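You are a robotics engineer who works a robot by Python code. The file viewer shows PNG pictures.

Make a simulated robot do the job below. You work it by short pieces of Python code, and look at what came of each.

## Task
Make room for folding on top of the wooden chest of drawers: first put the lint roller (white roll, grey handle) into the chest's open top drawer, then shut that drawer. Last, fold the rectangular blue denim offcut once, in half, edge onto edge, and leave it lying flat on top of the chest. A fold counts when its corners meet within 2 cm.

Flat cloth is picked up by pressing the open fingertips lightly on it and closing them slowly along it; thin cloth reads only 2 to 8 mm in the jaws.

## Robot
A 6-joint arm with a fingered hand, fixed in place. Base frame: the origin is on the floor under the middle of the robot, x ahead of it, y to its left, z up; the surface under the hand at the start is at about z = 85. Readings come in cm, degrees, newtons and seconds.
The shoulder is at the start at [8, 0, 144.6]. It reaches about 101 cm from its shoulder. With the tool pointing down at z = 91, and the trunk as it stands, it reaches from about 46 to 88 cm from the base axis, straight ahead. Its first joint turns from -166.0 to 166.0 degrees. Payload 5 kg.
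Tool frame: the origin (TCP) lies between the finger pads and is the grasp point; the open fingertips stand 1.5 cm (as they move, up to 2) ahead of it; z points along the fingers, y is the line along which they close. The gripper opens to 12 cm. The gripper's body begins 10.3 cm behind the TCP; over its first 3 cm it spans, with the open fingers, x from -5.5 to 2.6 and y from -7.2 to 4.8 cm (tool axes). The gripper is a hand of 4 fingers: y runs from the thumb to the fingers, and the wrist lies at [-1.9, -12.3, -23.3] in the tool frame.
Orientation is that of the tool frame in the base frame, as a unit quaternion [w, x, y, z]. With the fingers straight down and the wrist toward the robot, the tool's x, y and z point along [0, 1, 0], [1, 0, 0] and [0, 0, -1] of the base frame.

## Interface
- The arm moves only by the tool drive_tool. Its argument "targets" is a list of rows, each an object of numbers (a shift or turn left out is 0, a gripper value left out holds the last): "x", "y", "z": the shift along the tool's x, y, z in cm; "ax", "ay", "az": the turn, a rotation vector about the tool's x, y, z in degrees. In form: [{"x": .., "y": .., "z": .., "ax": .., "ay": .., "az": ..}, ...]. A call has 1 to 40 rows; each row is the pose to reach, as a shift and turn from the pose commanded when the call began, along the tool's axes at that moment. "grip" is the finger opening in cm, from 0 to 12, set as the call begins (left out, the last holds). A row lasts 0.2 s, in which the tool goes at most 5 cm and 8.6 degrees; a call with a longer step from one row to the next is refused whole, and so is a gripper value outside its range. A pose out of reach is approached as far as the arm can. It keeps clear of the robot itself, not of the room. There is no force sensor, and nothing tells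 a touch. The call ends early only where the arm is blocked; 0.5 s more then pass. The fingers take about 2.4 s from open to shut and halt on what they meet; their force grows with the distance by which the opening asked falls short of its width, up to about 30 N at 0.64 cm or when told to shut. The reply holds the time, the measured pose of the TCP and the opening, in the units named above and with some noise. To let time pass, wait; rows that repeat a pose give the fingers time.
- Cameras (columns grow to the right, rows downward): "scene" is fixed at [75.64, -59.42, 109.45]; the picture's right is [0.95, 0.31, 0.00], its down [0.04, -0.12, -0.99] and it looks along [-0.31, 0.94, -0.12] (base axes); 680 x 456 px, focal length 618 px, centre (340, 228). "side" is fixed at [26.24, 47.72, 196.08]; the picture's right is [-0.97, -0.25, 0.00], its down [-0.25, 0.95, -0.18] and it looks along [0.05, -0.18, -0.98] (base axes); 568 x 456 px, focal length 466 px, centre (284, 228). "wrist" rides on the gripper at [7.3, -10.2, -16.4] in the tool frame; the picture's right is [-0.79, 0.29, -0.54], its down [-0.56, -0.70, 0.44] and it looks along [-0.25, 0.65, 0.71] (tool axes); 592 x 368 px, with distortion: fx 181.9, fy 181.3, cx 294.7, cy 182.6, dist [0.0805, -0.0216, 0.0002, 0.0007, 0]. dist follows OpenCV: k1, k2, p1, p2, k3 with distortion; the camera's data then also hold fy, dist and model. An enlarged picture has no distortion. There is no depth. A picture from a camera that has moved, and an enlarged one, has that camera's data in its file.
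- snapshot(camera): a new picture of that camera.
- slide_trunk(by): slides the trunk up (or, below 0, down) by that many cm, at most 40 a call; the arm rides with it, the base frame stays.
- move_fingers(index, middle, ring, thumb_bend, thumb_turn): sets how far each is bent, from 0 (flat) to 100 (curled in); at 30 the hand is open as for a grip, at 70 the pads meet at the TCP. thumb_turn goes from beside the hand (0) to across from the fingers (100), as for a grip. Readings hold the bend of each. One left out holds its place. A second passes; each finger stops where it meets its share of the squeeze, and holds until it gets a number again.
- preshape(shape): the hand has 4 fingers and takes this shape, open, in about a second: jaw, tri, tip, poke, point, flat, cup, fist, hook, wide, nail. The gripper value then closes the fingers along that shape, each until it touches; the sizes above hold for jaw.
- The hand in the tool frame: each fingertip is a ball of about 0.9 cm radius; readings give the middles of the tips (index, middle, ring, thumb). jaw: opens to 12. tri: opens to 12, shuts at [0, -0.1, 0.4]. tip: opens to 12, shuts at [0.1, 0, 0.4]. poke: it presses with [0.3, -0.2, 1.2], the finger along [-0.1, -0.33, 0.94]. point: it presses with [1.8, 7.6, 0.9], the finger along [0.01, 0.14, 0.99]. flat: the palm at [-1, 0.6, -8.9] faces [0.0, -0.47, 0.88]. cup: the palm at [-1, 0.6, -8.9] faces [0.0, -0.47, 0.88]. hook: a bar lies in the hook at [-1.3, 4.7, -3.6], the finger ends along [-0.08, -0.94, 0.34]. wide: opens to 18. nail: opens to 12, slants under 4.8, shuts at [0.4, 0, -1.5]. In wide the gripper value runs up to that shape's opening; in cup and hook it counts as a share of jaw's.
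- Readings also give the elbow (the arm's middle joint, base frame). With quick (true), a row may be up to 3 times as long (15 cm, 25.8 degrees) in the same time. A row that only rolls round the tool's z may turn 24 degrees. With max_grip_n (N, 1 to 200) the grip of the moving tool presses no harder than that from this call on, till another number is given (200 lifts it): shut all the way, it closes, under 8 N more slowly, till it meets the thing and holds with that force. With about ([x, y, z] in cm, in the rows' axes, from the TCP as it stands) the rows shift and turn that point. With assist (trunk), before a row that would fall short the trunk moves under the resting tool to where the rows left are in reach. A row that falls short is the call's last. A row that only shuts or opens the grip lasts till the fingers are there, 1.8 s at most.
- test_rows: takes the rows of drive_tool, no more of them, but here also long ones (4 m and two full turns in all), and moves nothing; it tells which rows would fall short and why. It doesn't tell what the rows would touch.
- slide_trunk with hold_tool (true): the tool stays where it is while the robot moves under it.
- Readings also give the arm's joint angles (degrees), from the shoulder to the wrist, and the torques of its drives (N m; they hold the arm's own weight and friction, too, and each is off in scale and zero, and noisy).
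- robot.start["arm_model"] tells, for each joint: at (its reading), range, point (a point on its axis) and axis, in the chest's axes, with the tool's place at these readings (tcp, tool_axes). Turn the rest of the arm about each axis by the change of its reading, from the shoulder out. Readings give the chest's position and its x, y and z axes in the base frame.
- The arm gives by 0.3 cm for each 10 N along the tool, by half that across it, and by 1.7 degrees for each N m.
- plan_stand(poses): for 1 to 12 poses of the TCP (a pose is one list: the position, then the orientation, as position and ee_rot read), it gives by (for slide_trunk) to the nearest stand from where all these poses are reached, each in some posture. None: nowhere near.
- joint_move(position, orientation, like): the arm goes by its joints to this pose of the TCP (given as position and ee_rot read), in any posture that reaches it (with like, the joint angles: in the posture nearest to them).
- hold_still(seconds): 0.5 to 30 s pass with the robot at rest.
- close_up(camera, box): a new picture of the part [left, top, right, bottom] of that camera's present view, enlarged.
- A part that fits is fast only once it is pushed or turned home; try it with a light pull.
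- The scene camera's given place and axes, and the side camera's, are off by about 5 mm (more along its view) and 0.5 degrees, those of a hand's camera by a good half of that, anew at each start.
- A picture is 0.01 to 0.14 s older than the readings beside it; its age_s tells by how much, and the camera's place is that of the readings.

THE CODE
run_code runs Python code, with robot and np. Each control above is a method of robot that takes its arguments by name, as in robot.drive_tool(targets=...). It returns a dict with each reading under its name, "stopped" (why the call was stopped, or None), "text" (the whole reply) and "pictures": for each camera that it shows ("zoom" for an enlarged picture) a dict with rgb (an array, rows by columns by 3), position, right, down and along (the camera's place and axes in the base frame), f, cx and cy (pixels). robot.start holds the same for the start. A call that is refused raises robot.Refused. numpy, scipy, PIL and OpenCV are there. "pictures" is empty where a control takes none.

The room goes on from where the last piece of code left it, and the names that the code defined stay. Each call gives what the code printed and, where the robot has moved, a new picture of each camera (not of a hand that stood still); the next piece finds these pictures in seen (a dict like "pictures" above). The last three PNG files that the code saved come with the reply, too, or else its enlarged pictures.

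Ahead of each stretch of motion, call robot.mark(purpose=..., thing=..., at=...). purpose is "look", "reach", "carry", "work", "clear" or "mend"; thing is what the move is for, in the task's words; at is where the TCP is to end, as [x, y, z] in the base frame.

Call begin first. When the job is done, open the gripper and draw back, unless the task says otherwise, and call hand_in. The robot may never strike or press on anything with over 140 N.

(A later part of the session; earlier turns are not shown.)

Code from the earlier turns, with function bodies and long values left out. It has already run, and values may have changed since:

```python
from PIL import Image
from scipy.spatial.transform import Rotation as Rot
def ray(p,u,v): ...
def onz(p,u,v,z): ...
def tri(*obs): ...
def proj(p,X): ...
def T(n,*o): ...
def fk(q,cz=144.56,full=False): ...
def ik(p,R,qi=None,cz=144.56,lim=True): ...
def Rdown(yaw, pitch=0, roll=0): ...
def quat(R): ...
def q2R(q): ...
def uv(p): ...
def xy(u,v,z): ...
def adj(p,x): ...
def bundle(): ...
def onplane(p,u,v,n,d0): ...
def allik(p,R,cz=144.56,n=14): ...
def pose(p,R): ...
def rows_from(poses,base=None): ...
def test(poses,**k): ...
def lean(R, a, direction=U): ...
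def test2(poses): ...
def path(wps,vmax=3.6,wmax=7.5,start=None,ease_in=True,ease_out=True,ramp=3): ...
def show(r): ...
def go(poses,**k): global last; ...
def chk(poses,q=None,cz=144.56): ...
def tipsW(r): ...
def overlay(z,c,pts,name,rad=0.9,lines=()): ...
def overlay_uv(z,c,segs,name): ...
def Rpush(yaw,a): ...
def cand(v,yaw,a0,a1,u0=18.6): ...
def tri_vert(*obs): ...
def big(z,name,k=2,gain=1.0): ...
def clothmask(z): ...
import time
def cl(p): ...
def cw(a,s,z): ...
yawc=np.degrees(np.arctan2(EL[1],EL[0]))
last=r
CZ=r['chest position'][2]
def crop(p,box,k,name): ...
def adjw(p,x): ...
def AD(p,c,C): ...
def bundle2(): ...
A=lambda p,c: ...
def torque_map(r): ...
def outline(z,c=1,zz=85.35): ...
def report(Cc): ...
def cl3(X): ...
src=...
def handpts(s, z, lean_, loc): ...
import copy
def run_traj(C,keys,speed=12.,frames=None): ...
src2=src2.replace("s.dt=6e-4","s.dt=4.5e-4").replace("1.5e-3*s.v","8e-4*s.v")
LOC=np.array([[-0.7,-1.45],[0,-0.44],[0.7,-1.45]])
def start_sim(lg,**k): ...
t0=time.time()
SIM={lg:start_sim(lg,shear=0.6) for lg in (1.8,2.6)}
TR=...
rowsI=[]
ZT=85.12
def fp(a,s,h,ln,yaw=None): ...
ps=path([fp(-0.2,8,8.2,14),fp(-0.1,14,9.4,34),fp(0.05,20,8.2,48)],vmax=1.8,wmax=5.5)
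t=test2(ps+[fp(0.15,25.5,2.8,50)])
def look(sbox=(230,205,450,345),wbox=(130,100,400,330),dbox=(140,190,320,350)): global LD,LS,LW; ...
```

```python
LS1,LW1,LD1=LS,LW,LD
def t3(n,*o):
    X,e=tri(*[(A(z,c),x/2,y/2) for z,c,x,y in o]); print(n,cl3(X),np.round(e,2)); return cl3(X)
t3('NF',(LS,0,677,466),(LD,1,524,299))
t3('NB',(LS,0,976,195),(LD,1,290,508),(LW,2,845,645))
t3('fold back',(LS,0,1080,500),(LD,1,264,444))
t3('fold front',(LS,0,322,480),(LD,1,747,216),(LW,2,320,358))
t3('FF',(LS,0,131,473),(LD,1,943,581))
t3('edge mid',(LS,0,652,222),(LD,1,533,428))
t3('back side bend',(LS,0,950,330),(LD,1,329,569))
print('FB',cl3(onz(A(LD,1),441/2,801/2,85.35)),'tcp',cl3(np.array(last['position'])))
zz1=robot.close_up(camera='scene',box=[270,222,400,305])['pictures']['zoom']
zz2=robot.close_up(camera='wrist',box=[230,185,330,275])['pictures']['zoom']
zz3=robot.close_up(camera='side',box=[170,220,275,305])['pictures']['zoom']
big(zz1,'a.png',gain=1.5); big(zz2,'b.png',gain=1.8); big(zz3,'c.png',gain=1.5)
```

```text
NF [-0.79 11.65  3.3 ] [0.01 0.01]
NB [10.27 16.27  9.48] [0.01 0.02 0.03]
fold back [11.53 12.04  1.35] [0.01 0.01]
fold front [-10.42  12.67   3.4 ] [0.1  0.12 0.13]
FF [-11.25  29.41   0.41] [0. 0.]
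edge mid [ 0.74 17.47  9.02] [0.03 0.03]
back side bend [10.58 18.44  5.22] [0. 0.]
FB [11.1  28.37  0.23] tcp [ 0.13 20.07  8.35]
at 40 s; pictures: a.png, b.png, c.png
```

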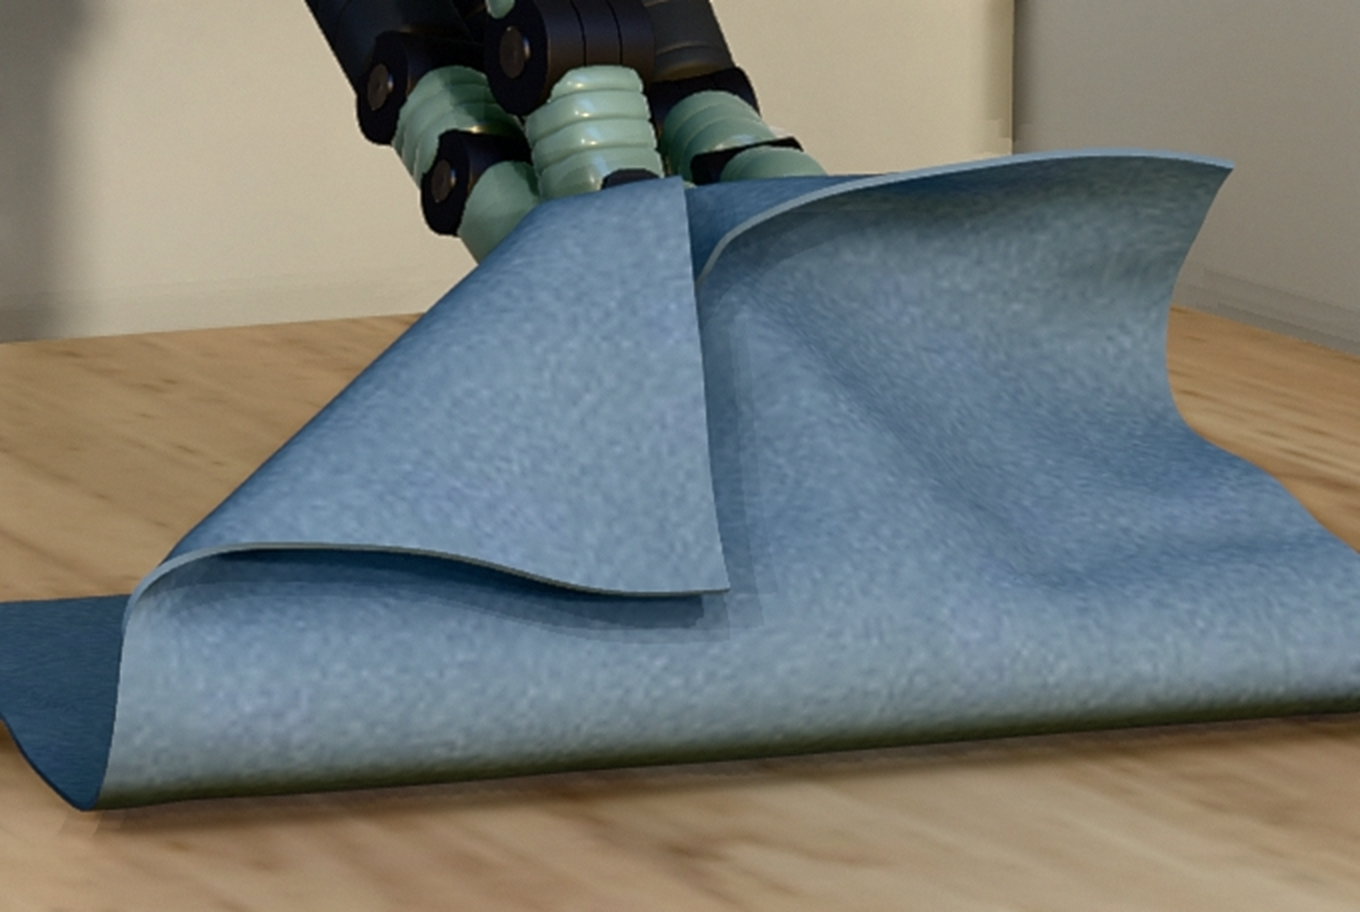

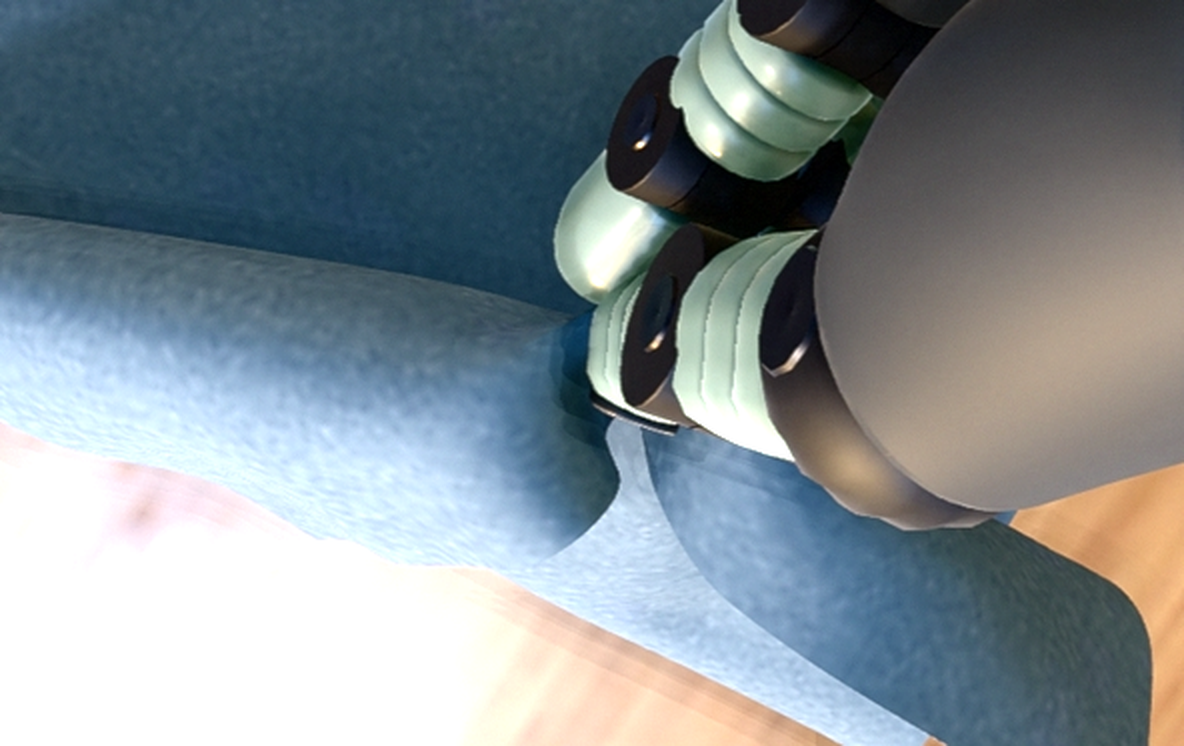

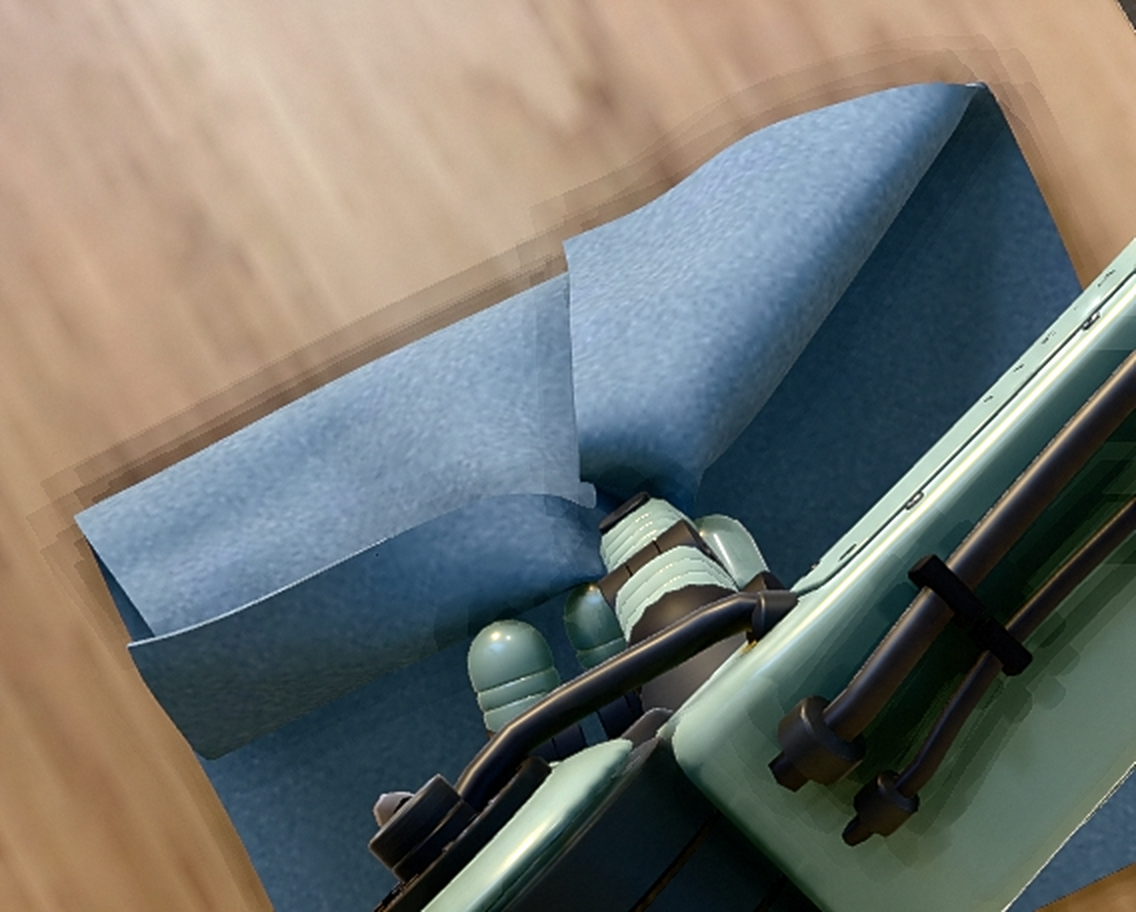

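```python
src3=src2.replace("(I[:-1,:-1].ravel(),I[1:,1:].ravel(),shear),(I[1:,:-1].ravel(),I[:-1,1:].ravel(),shear)","(I[:-1,:-1].ravel(),I[1:,1:].ravel(),shear[0]),(I[1:,:-1].ravel(),I[:-1,1:].ravel(),shear[1])")
src3=src3.replace("            s.v+=f*s.dt\n","            s.v+=f*s.dt\n            s.selfcol()\n")
src3=src3.replace("h=np.where((s.m[:,1]<11.5)&(s.x[:,1]>13),0.4,0.1)","h=np.where((s.m[:,1]<11.5)&(s.x[:,1]>14.5),0.4,0.1)")
src3=src3.replace("    def corners(s)",'''    def selfcol(s):
        if s.n%12==0:
            X=s.x.reshape(s.na,s.ns,3); N=np.cross(np.gradient(X,axis=0),np.gradient(X,axis=1)).reshape(-1,3); s.N=N/np.linalg.norm(N,axis=1)[:,None]
            k=np.where(s.m[:,1]<17)[0]
            pr=k[cKDTree(s.x[k]).query_pairs(1.5,output_type='ndarray')]
            pr=pr[np.linalg.norm(s.m[pr[:,0]]-s.m[pr[:,1]],axis=1)>3.4] if len(pr) else pr
            if len(pr):
                pr=np.r_[pr,pr[:,::-1]]; d=s.x[pr[:,0]]-s.x[pr[:,1]]; o=np.argsort((d*d).sum(1)); pr=pr[o]; _,u=np.unique(pr[:,0],return_index=True); pr=pr[u]
                d=s.x[pr[:,0]]-s.x[pr[:,1]]; dn=(d*s.N[pr[:,1]]).sum(1); ok=((d*d).sum(1)-dn*dn)<1.05; pr=pr[ok]; dn=dn[ok]
                old=getattr(s,'side',np.zeros(len(s.x))); new=np.zeros(len(s.x))
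                new[pr[:,0]]=np.where((old[pr[:,0]]!=0)&(np.abs(dn)<0.35),old[pr[:,0]],np.sign(dn)); s.side=new
            else: s.side=np.zeros(len(s.x))
            s.pr=pr
        s.n+=1
        if len(s.pr):
            i,j=s.pr[:,0],s.pr[:,1]; n=s.N[j]*s.side[i,None]; pen=0.3-((s.x[i]-s.x[j])*n).sum(1); c=pen>0
            if c.any():
                i,j,n,pen=i[c],j[c],n[c],np.minimum(pen[c],0.3); dv=s.v[i]-s.v[j]; vn=(dv*n).sum(1); J=np.maximum(0,(6e4*pen-100*vn))*s.dt
                vt=dv-vn[:,None]*n; a=np.sqrt((vt*vt).sum(1))+1e-9; imp=n*J[:,None]-vt*(np.minimum(0.15*a,0.6*J)/a)[:,None]
                np.add.at(s.v,i,imp); np.add.at(s.v,j,-imp)
    def corners(s)''')
src3=src3.replace("for i,c in ((0,(0,160,0)),(3,(150,150,150)),(s.na//2,(0,0,0)))","for i,c in ((0,(0,160,0)),(s.na-1,(0,0,255)),(s.na//2,(0,0,0)))")
exec(src3)
def hp(pose,loc):
    a,s,z,ln,yw,rl=pose
    R=Rot.from_euler('z',yw,degrees=True)*Rot.from_euler('y',rl,degrees=True)*Rot.from_euler('x',-ln,degrees=True)
    return R.apply(loc)+[a,s,z]
# yw>0: the back (+a) side swings forward; rl>0: the front (-a) side is raised
LOC3=np.array([[0,-0.75,-1.4],[0,0,-0.44],[0,0.6,-1.52]])
def start3(lg,**k):
    C=Cloth(lg,ns=25,s0=-0.6,**k); idx=C.I[7,1:4]; P0=C.x[idx].copy(); P1=hp((0,2.4,1.62,0,0,0),LOC3)
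    C.step(0.3,lambda t:(idx,P0+(P1-P0)*t+np.array([[0,0,0],[0,0,1.],[0,0,0]])*0.9*(np.sqrt(t)-t)))
    C.idx=idx; C.pose=np.array([0,2.4,1.62,0,0,0.]); return C
def run3(C,keys,speed=12.,frames=None,settle=0.3):
    for k in keys:
        k=np.array(k,float); a=C.pose.copy(); T=max(np.linalg.norm((k-a)[:3])/speed,np.abs(k-a)[3:].max()/50,0.1)
        Pa,Pm,Pb=hp(a,LOC3),hp((a+k)/2,LOC3),hp(k,LOC3); Pm=2*Pm-(Pa+Pb)/2
        C.step(T,lambda t:(C.idx,(1-t)**2*Pa+2*t*(1-t)*Pm+t*t*Pb)); C.pose=k
        if frames is not None: frames.append(C.draw(6))
    Pb=hp(C.pose,LOC3); C.step(settle,lambda t:(C.idx,Pb))
t0=time.time(); S3={}; rowsI=[]
for key in [(2.0,(1,0.002)),(2.0,(0.002,1)),(2.4,(1,0.002)),(1.6,(1,0.002))]:
    C=start3(key[0],shear=key[1]); fr=[]
    run3(C,[(0,4,5.6,0,0,0)],frames=fr); c0=C.corners()[:2].round(1).tolist()
    run3(C,[(0,8,8.2,14,0,0),(0,14,9.4,34,0,0),(0.2,20,8.3,48,0,0)],frames=fr); fr.append(C.draw(6))
    S3[key]=C; rowsI.append(np.hstack(fr)); print(key,c0,C.corners().round(1).tolist(),'fold s',C.x[:,1].min().round(1),round(time.time()-t0))
Image.fromarray(np.vstack(rowsI)).save('a.png')
```

```text
(2.0, (1, 0.002)) [[-9.0, -0.6, 0.1], [8.8, -0.5, 0.1]] [[-8.3, 15.8, 1.9], [-1.0, 13.5, 1.6], [-11.1, 28.9, 0.1], [11.1, 28.9, 0.1]] fold s 12.0 4
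(2.0, (0.002, 1)) [[-8.8, -0.5, 0.1], [9.0, -0.6, 0.1]] [[1.0, 13.9, 1.6], [8.8, 16.8, 1.4], [-11.1, 28.9, 0.1], [11.1, 28.9, 0.1]] fold s 12.1 8
(2.4, (1, 0.002)) [[-9.1, -0.7, 0.1], [9.0, -0.6, 0.1]] [[-8.9, 14.8, 3.1], [10.5, 20.7, 4.1], [-11.1, 28.9, 0.1], [11.1, 28.9, 0.1]] fold s 12.6 12
(1.6, (1, 0.002)) [[-8.7, -0.5, 0.1], [8.4, -0.4, 0.1]] [[-4.7, 13.3, 1.0], [-0.9, 14.3, 1.0], [-11.1, 28.9, 0.1], [11.1, 28.9, 0.1]] fold s 12.2 16
at 40 s; pictures: a.png
```

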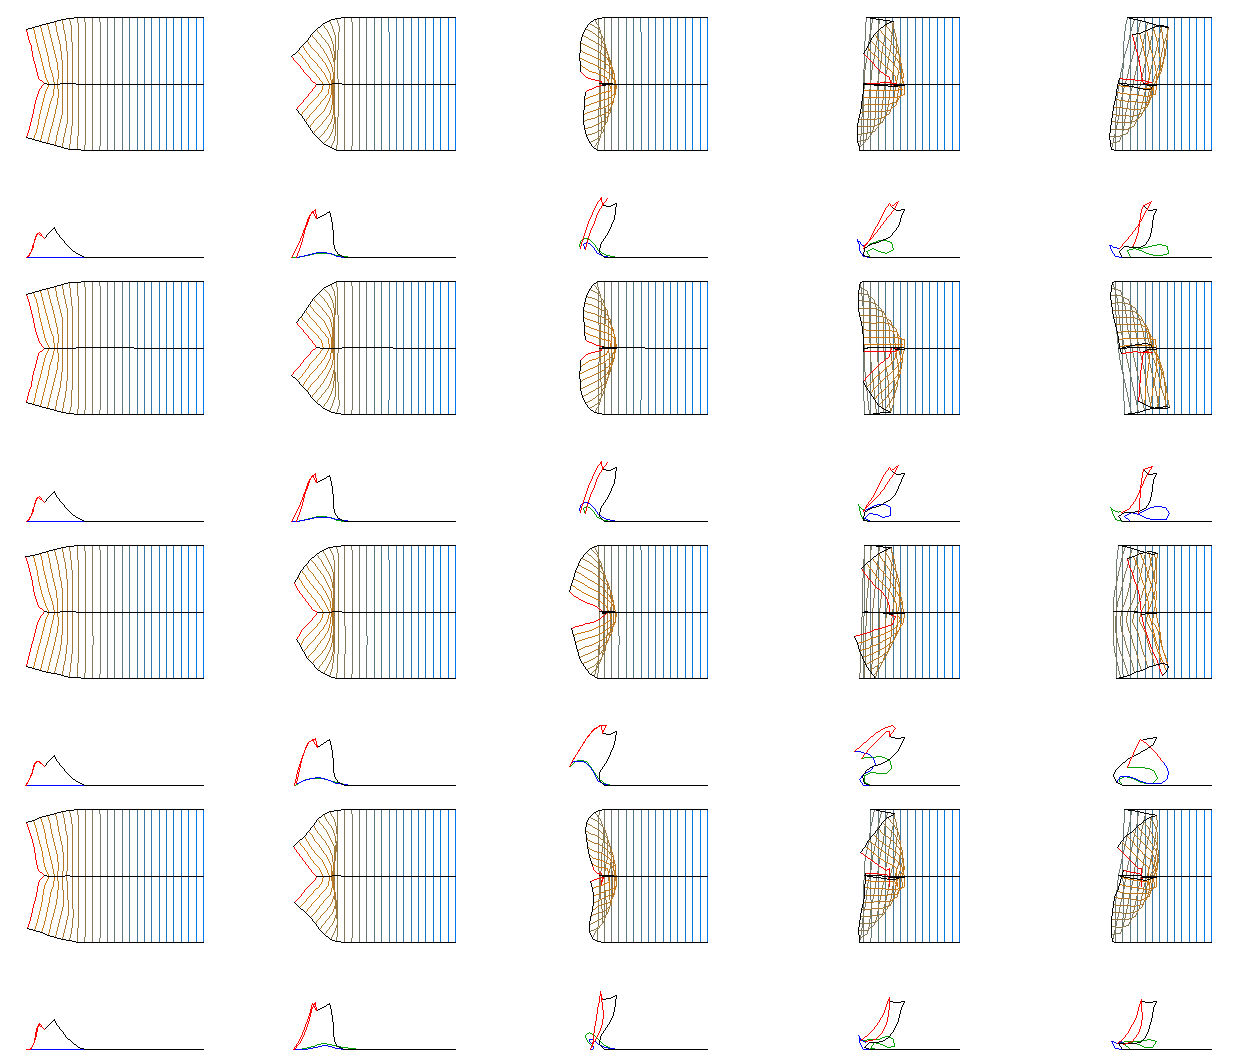

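```python
t0=time.time(); S4={}; rowsI=[]
def matched(lg,shear):
    C=start3(lg,shear=shear)
    run3(C,[(0,4,5.6,0,0,0),(0,8,8.2,14,0,0)],settle=0.05)
    ci=np.array([C.I[0,0],C.I[-1,0]]); c0=C.x[ci].copy(); idx=np.r_[C.idx,ci]
    c1=np.array([[-1.5,8,3.8],[10.0,9.5,9.8]]); c2=np.array([[-0.8,11.65,3.3],[10.3,16.3,9.5]])
    a=C.pose; b=np.array((0,14,9.4,34,0,0.)); c=np.array((0.2,20,8.3,48,0,0.))
    Pa,Pb,Pc=[np.r_[hp(x,LOC3),y] for x,y in ((a,c0),(b,c1),(c,c2))]
    C.step(0.5,lambda t:(idx,Pa+(Pb-Pa)*t)); C.step(0.5,lambda t:(idx,Pb+(Pc-Pb)*t)); C.step(0.3,lambda t:(idx,Pc)); C.pose=c
    im=C.draw(6); C.step(1.0,lambda t:(C.idx,Pc[:3])); return C,im
for key in [(2.0,(0.002,1)),(2.3,(0.002,1)),(2.6,(0.002,1)),(2.3,(1,0.002)),(2.3,(0.6,0.6)),(2.6,(0.6,0.6))]:
    C,im=matched(*key); S4[key]=C; rowsI.append(np.vstack([im,C.draw(6)])); print(key,C.corners().round(1).tolist(),'fold s',C.x[:,1].min().round(1),round(time.time()-t0))
Image.fromarray(np.hstack(rowsI)).save('a.png')
```

```text
(2.0, (0.002, 1)) [[-1.0, 12.5, 1.5], [9.0, 16.6, 1.7], [-11.1, 28.9, 0.1], [11.1, 28.9, 0.1]] fold s 12.5 5
(2.3, (0.002, 1)) [[-10.0, 16.4, 4.0], [10.6, 16.3, 4.4], [-11.1, 28.9, 0.1], [11.1, 28.9, 0.1]] fold s 12.6 10
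(2.6, (0.002, 1)) [[-11.0, 18.4, 7.4], [11.3, 16.6, 7.1], [-11.1, 28.9, 0.1], [11.1, 28.9, 0.1]] fold s 12.6 14
(2.3, (1, 0.002)) [[-10.8, 18.0, 4.9], [11.1, 17.5, 5.4], [-11.1, 28.9, 0.1], [11.1, 28.9, 0.1]] fold s 12.5 19
(2.3, (0.6, 0.6)) [[-10.4, 16.2, 5.1], [10.9, 16.3, 5.5], [-11.1, 28.9, 0.1], [11.1, 28.9, 0.1]] fold s 12.6 23
(2.6, (0.6, 0.6)) [[-10.9, 16.9, 7.3], [11.3, 16.7, 7.8], [-11.1, 28.9, 0.1], [11.1, 28.9, 0.1]] fold s 12.6 28
at 40 s; pictures: a.png
```

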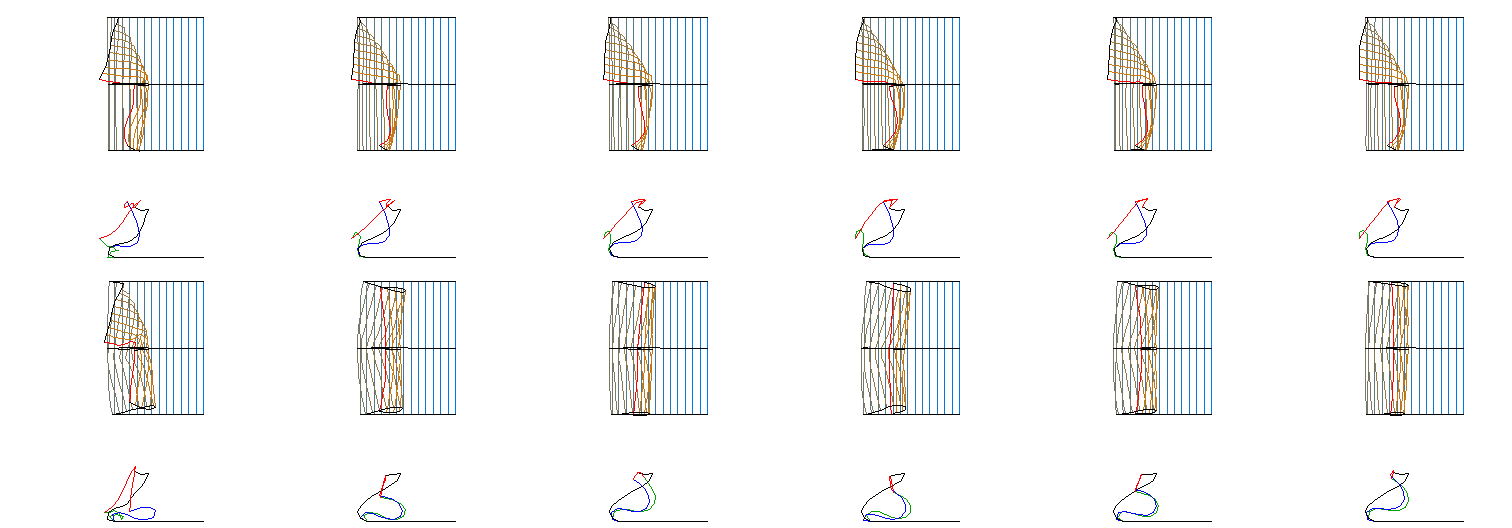

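```python
LOC0=np.array([[0,-0.75,-1.4],[0,0,-0.44],[0,0.6,-1.52]])
def skew(rl,yw):
    R=Rot.from_euler('y',rl,degrees=True)*Rot.from_euler('z',yw,degrees=True)
    return R.apply(LOC0-LOC0[1])+LOC0[1]
def natural(lg,shear,rl,yw):
    global LOC3
    LOC3=LOC0; C=start3(lg,shear=shear); Pa=hp(C.pose,LOC0); LOC3=skew(rl,yw); Pb=hp(C.pose,LOC3)
    C.step(0.15,lambda t:(C.idx,Pa+(Pb-Pa)*t)); C.loc=LOC3
    run3(C,[(0,4,5.6,0,0,0)]); c0=C.corners()[:2].round(1).tolist()
    run3(C,[(0,8,8.2,14,0,0),(0,14,9.4,34,0,0),(0.2,20,8.3,48,0,0)],settle=0.9); return C,c0
t0=time.time(); S5={}; rowsI=[]
for key in [(2.4,(0.002,1),-25,0),(2.4,(0.002,1),0,25),(2.4,(0.002,1),-25,20),(2.7,(0.002,1),-35,20),(2.7,(0.002,1),-40,0),(2.4,(0.002,1),-40,-20)]:
    C,c0=natural(*key); S5[key]=C; rowsI.append(C.draw(6)); print(key,c0,C.corners()[:2].round(1).tolist(),'fold s',C.x[:,1].min().round(1),round(time.time()-t0))
Image.fromarray(np.hstack(rowsI)).save('a.png')
```

```text
(2.4, (0.002, 1), -25, 0) [[-8.9, -0.9, 0.1], [8.9, -0.6, 0.1]] [[-8.6, 16.1, 2.1], [10.5, 21.8, 4.1]] fold s 12.7 5
(2.4, (0.002, 1), 0, 25) [[-9.2, -0.6, 0.1], [9.0, -0.7, 0.1]] [[-8.2, 13.9, 3.2], [11.2, 20.6, 4.9]] fold s 12.6 9
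(2.4, (0.002, 1), -25, 20) [[-8.7, -0.8, 0.1], [8.8, -0.6, 0.1]] [[-7.5, 13.7, 2.3], [10.7, 22.5, 4.4]] fold s 12.7 14
(2.7, (0.002, 1), -35, 20) [[-8.5, -0.9, 0.1], [8.6, -0.5, 0.1]] [[-7.7, 13.5, 3.3], [11.4, 22.2, 6.8]] fold s 12.7 18
(2.7, (0.002, 1), -40, 0) [[-8.5, -0.9, 0.1], [8.5, -0.5, 0.1]] [[-3.2, 9.9, 3.3], [11.4, 22.2, 8.8]] fold s 9.9 23
(2.4, (0.002, 1), -40, -20) [[-8.1, -0.8, 0.1], [8.6, -0.6, 0.1]] [[-1.1, 10.4, 2.4], [0.5, 12.6, 1.9]] fold s 10.4 28
at 40 s; pictures: a.png
```

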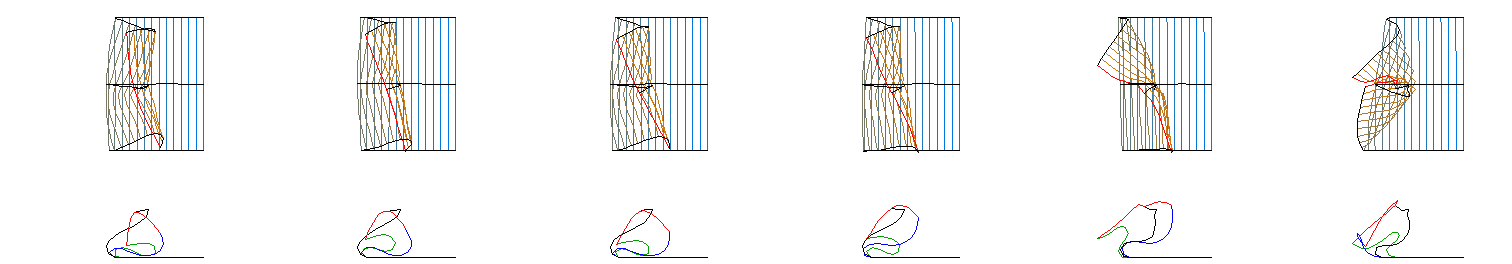

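```python
C=S4[(2.0,(0.002,1))]; C.loc=LOC0
bases={'2.7':S5[(2.7,(0.002,1),-40,0)],'2.4':S5[(2.4,(0.002,1),-40,-20)],'2.0':C}
conts={'straight':[(0.2,23.5,6,50,0,0),(0.2,25.8,2.9,50,0,0)],
       'roll':[(0.2,23.5,6,50,0,20),(0.2,25.8,3.6,50,0,20)],
       'yaw':[(0.2,23.5,6,50,-25,0),(0.2,25.8,2.9,50,-25,0)],
       'lowfirst':[(0.2,21,4,50,0,0),(0.2,25.8,2.9,50,0,0)]}
t0=time.time(); out=[]
for bn,B in bases.items():
    row=[]
    for cn,keys in conts.items():
        C=copy.deepcopy(B); LOC3=C.loc; run3(C,keys,speed=9,settle=0.5); c1=C.corners()[:2].round(1).tolist(); i1=C.draw(6)
        C.step(0.9); row.append(np.vstack([i1,C.draw(6)])); print(bn,cn,c1,'->',C.corners().round(1).tolist(),round(time.time()-t0))
    out.append(np.hstack(row))
for n,o in zip('abc',out): Image.fromarray(o).save(n+'.png')
```

```text
2.7 straight [[-9.2, 29.2, 3.3], [11.4, 25.2, 6.1]] -> [[-9.7, 29.9, 0.4], [12.5, 27.9, 0.4], [-11.1, 28.9, 0.1], [11.1, 28.9, 0.1]] 3
2.7 roll [[-10.1, 26.1, 5.5], [11.5, 26.5, 5.1]] -> [[-10.5, 29.8, 0.4], [11.7, 29.0, 0.4], [-11.1, 28.9, 0.1], [11.1, 28.9, 0.1]] 5
2.7 yaw [[-10.0, 28.7, 2.2], [10.8, 23.4, 6.4]] -> [[-10.1, 29.3, 0.4], [12.1, 27.9, 0.4], [-11.1, 28.9, 0.1], [11.1, 28.9, 0.1]] 8
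2.7 lowfirst [[-9.2, 29.2, 3.2], [11.4, 25.2, 6.0]] -> [[-9.7, 29.9, 0.4], [12.4, 28.0, 0.4], [-11.1, 28.9, 0.1], [11.1, 28.9, 0.1]] 10
2.4 straight [[-7.7, 20.0, 5.3], [2.0, 14.6, 1.5]] -> [[-2.5, 13.5, 0.6], [14.9, 26.4, 2.6], [-11.1, 28.9, 0.1], [11.1, 28.9, 0.1]] 13
2.4 roll [[0.1, 15.3, 5.9], [11.2, 24.5, 6.2]] -> [[2.0, 13.9, 1.2], [11.9, 29.9, 0.4], [-11.1, 28.9, 0.1], [11.1, 28.9, 0.1]] 17
2.4 yaw [[-9.6, 23.2, 1.6], [2.8, 15.5, 1.7]] -> [[-7.5, 32.1, 0.4], [14.2, 27.1, 0.4], [-11.1, 29.0, 0.1], [11.1, 28.9, 0.1]] 20
2.4 lowfirst [[-8.6, 30.3, 1.6], [9.3, 19.3, 6.1]] -> [[-9.2, 30.3, 0.4], [12.8, 27.6, 0.4], [-11.1, 28.9, 0.1], [11.1, 28.9, 0.1]] 22
2.0 straight [[-5.2, 16.7, 1.8], [11.4, 24.8, 4.0]] -> [[-11.0, 29.0, 0.4], [11.2, 28.9, 0.4], [-11.1, 28.9, 0.1], [11.1, 28.9, 0.1]] 25
2.0 roll [[-8.0, 18.5, 1.6], [11.0, 27.0, 3.5]] -> [[-11.5, 28.7, 0.4], [10.7, 29.5, 0.4], [-11.1, 28.9, 0.1], [11.1, 28.9, 0.1]] 28
2.0 yaw [[-10.7, 28.6, 2.6], [9.1, 19.1, 0.9]] -> [[-11.1, 29.2, 0.4], [11.1, 29.3, 0.4], [-11.1, 28.9, 0.1], [11.1, 28.9, 0.1]] 31
2.0 lowfirst [[-2.4, 16.8, 1.3], [11.4, 24.6, 4.2]] -> [[-10.8, 29.2, 0.4], [11.4, 28.7, 0.4], [-11.1, 28.9, 0.1], [11.1, 28.9, 0.1]] 35
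at 40 s; pictures: a.png, b.png, c.png
```

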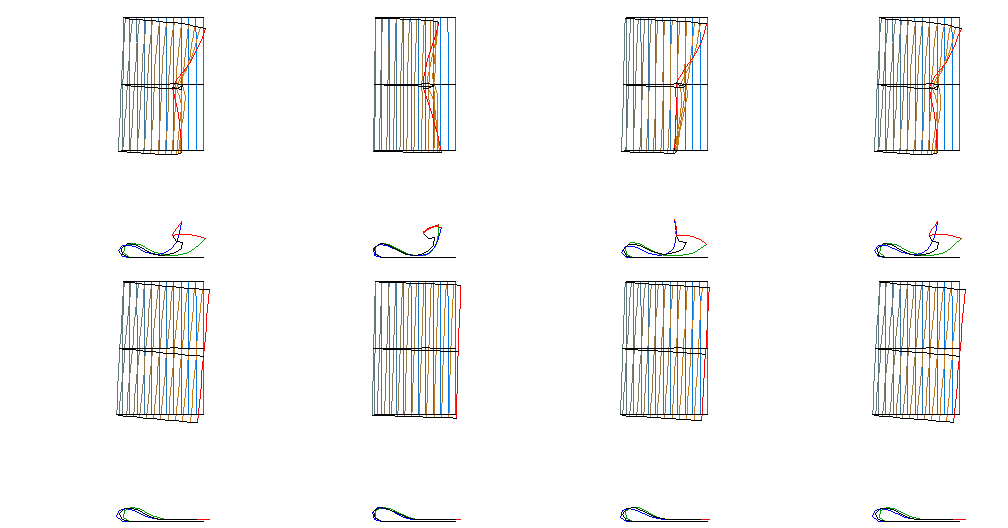

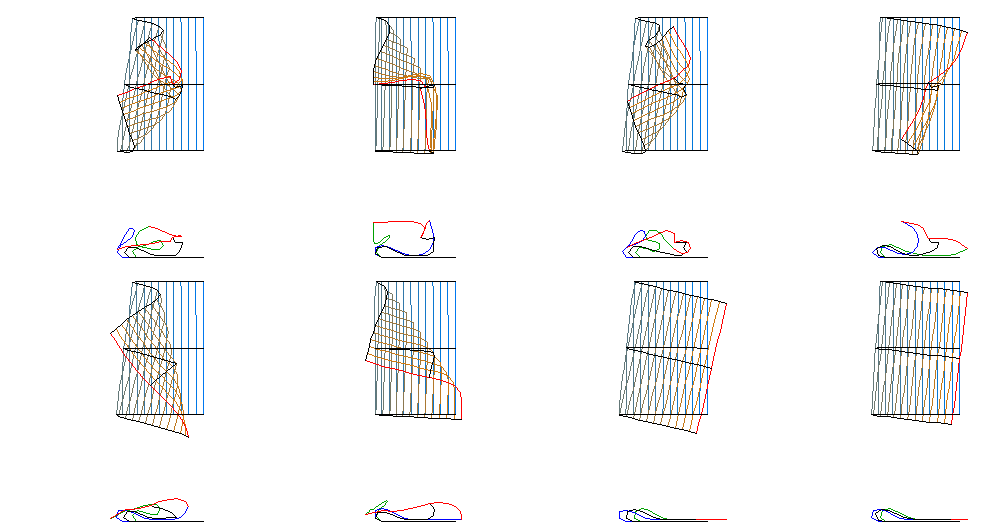

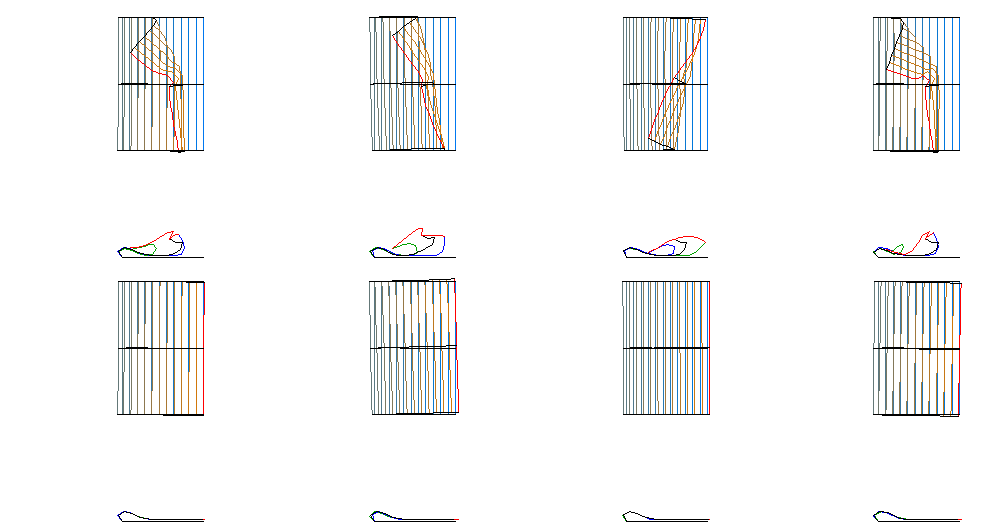

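```python
ps=path([fp(0.05,21.6,5.4,50,yawc-7),fp(0.0,24.2,3.7,50,yawc-12)],vmax=1.2,wmax=3)
t=test2(ps); print(len(ps),t)
if t.startswith('every'): r=go(ps)
look(sbox=(240,225,430,330),wbox=(130,90,400,330),dbox=(150,200,320,350))
```

```text
8 every row is in reach
stopped None t 41.9 pos [36.67, 45.39, 88.98] uv [58.03  6.17 88.98] w 0.0
 err [-0.05 -0.03  0.16] rot [-0.15 -0.1   0.13]
 q [-65.0, 36.4, 0.0, 48.5, -10.5, -92.7, -53.3] tq [0.43, 23.27, 0.06, 3.57, -0.07, -0.11, -0.28]
 tips [[1.13, 0.07, 0.34], [-1.35, 0.59, 0.43], [-3.65, 0.26, 0.08], [-0.02, -0.37, 0.17]] bend [71.0, 71.0, 71.0, 70.0, 100.0] chest z 150.67
at 43 s; pictures: scene, wrist, side, a.png, b.png, c.png
```

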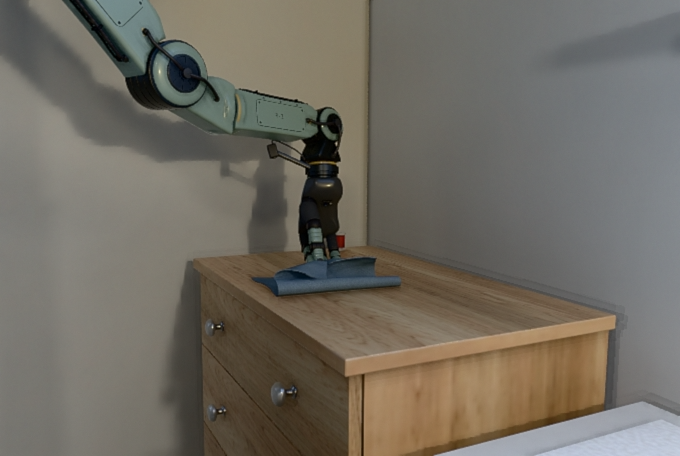

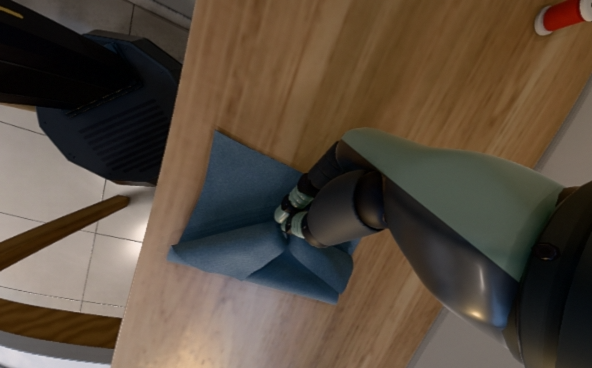

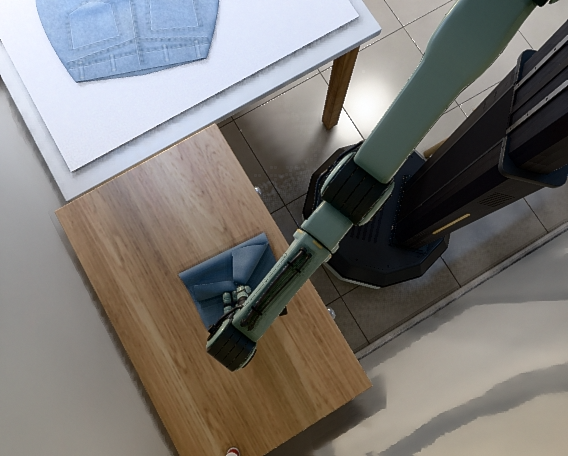

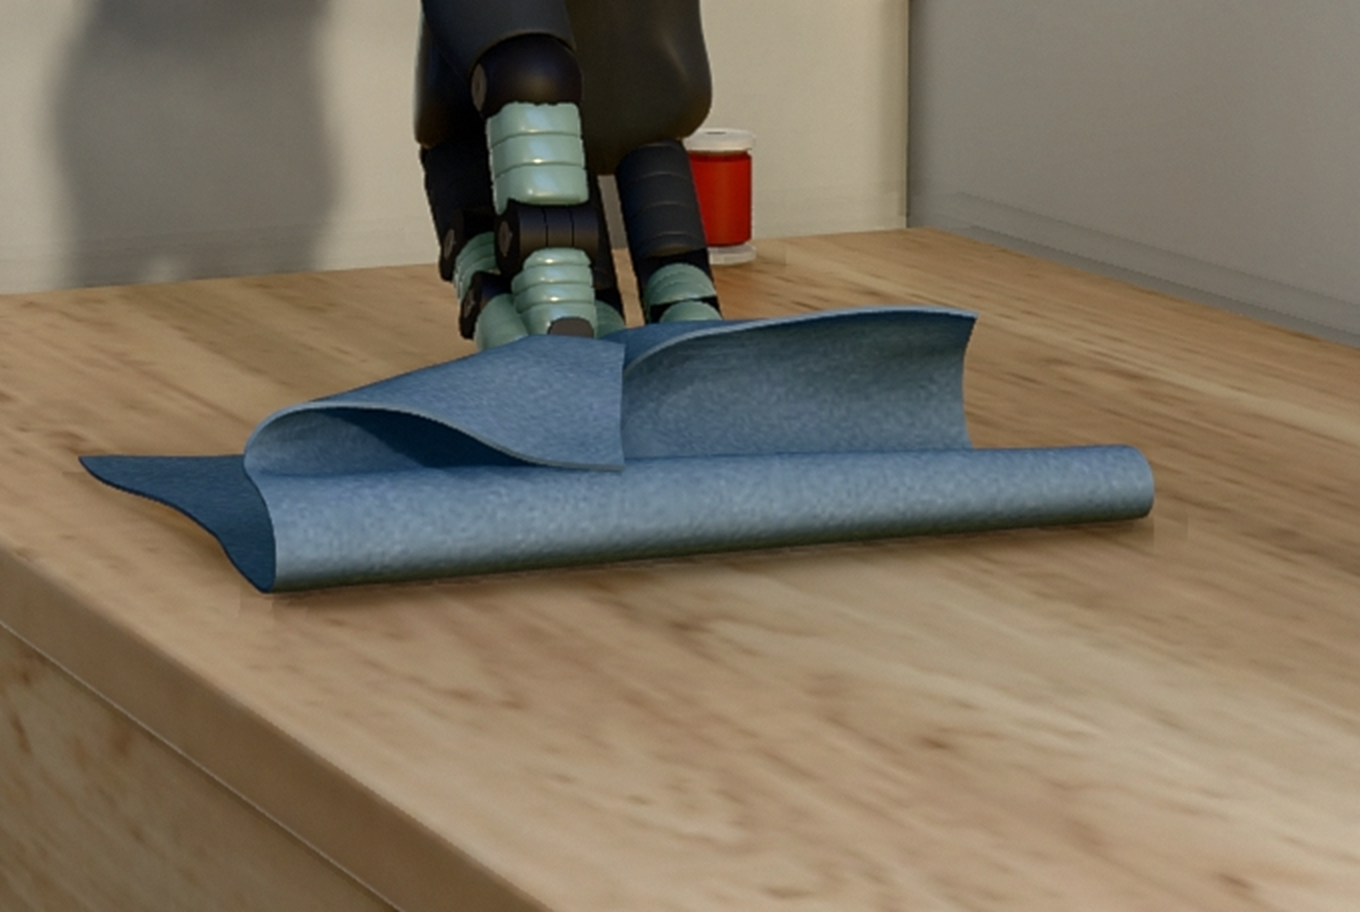

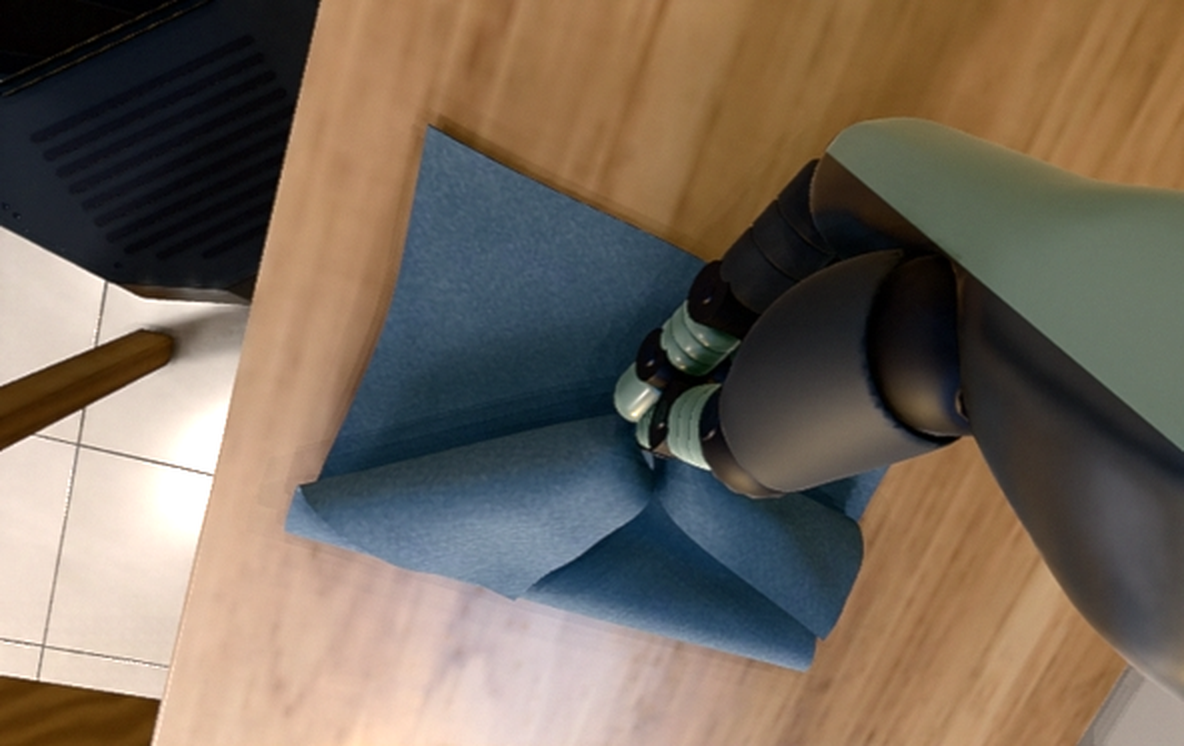

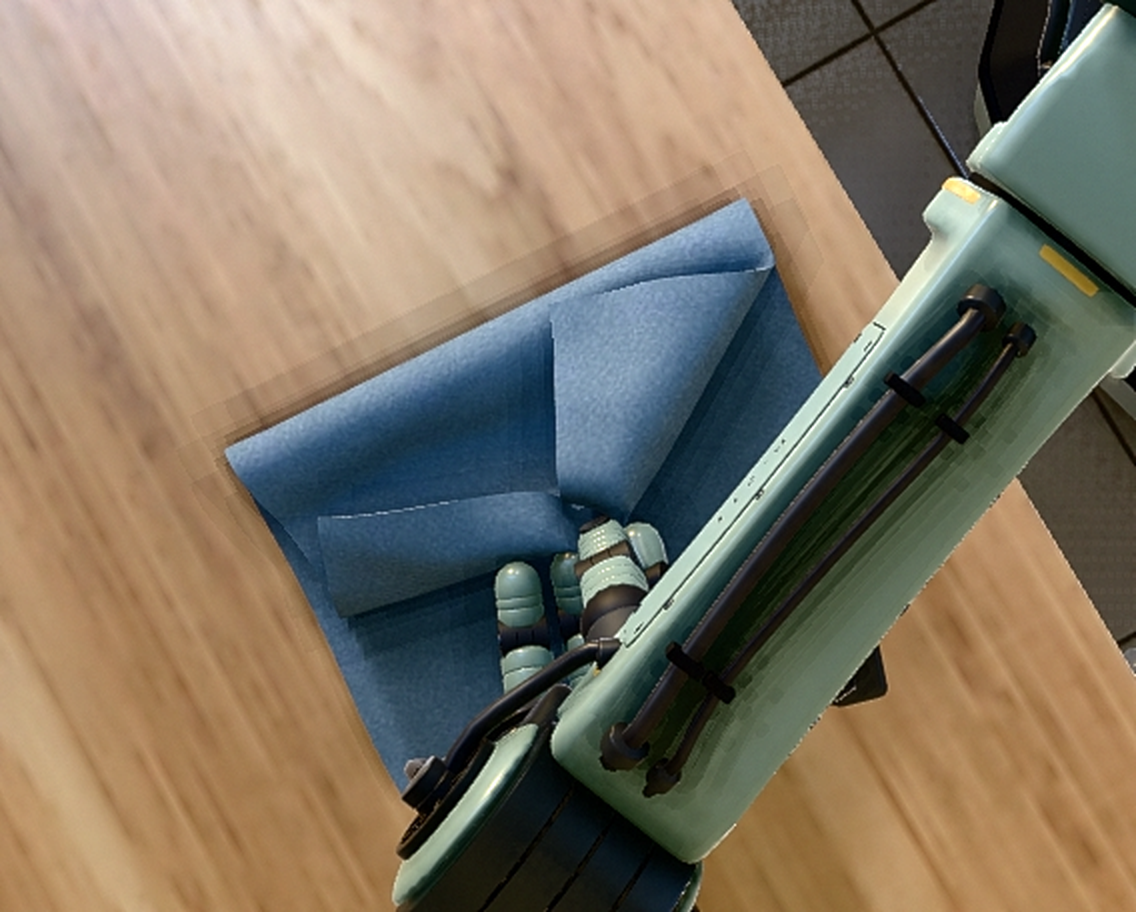

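```python
LS2,LW2,LD2=LS,LW,LD
t3('NF',(LS,0,623,468),(LD,1,552,306),(LW,2,517,598))
t3('NB',(LS,0,977,318),(LD,1,318,518),(LW,2,822,640))
t3('fold back',(LS,0,1154,485),(LD,1,226,452),(LW,2,808,670))
t3('fold front',(LS,0,276,545),(LD,1,746,198))
t3('front bend',(LS,0,244,457),(LD,1,774,263),(LW,2,300,486))
t3('FF',(LS,0,79,458),(LW,2,429,125))
t3('back side bend',(LS,0,962,390),(LD,1,340,616))
t3('edge kink',(LS,0,625,345),(LD,1,558,495))
print('tcp',cl3(np.array(last['position'])),[cl3(t) for t in tipsW(last)])
for pt in [(500,160),(600,210),(695,257)]: print('far edge',cl3(onz(A(LW,2),pt[0]/2,pt[1]/2,85.35)))
for pt in [(380,345),(330,465)]: print('front edge',cl3(onz(A(LW,2),pt[0]/2,pt[1]/2,85.5)))
for pt in [(400,785),(340,660),(300,570)]: print('back edge',cl3(onz(A(LD,1),pt[0]/2,pt[1]/2,85.4)))
for pt in [(300,415),(400,365),(500,318),(600,268),(700,220)]: print('fold',cl3(onz(A(LD,1),pt[0]/2,pt[1]/2,86.4)))
zz2=robot.close_up(camera='wrist',box=[240,190,330,265])['pictures']['zoom']
zz3=robot.close_up(camera='side',box=[195,260,275,325])['pictures']['zoom']
big(zz2,'b.png',gain=1.8); big(zz3,'c.png',gain=1.6)
```

```text
NF [-2.   14.3   2.39] [0.05 0.11 0.11]
NB [ 9.03 18.11  4.65] [0.06 0.12 0.12]
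fold back [11.88 13.78  1.17] [0.12 0.22 0.28]
fold front [-10.68  13.53   1.47] [0. 0.]
front bend [-10.51  16.63   2.83] [0.04 0.08 0.09]
FF [-11.28  29.5    0.4 ] [0.02 0.02]
back side bend [10.17 21.4   2.19] [0.01 0.01]
edge kink [ 0.67 21.1   4.04] [0.01 0.01]
tcp [-0.06 24.22  3.86] [array([-1.21, 24.24,  3.59]), array([ 1.27, 23.98,  3.13]), array([ 3.54, 23.57,  3.61]), array([-0.11, 23.85,  4.04])]
far edge [-8.79 29.4   0.23]
far edge [-4.94 29.24  0.23]
far edge [-0.95 29.1   0.23]
front edge [-10.24  21.39   0.38]
front edge [-10.36  16.06   0.38]
back edge [11.03 28.04  0.28]
back edge [11.16 22.73  0.28]
back edge [11.14 18.91  0.28]
fold [ 8.55 13.59  1.28]
fold [ 4.26 13.52  1.28]
fold [-0.   13.56  1.28]
fold [-4.35 13.49  1.28]
fold [-8.69 13.5   1.28]
at 46 s; pictures: b.png, c.png
```

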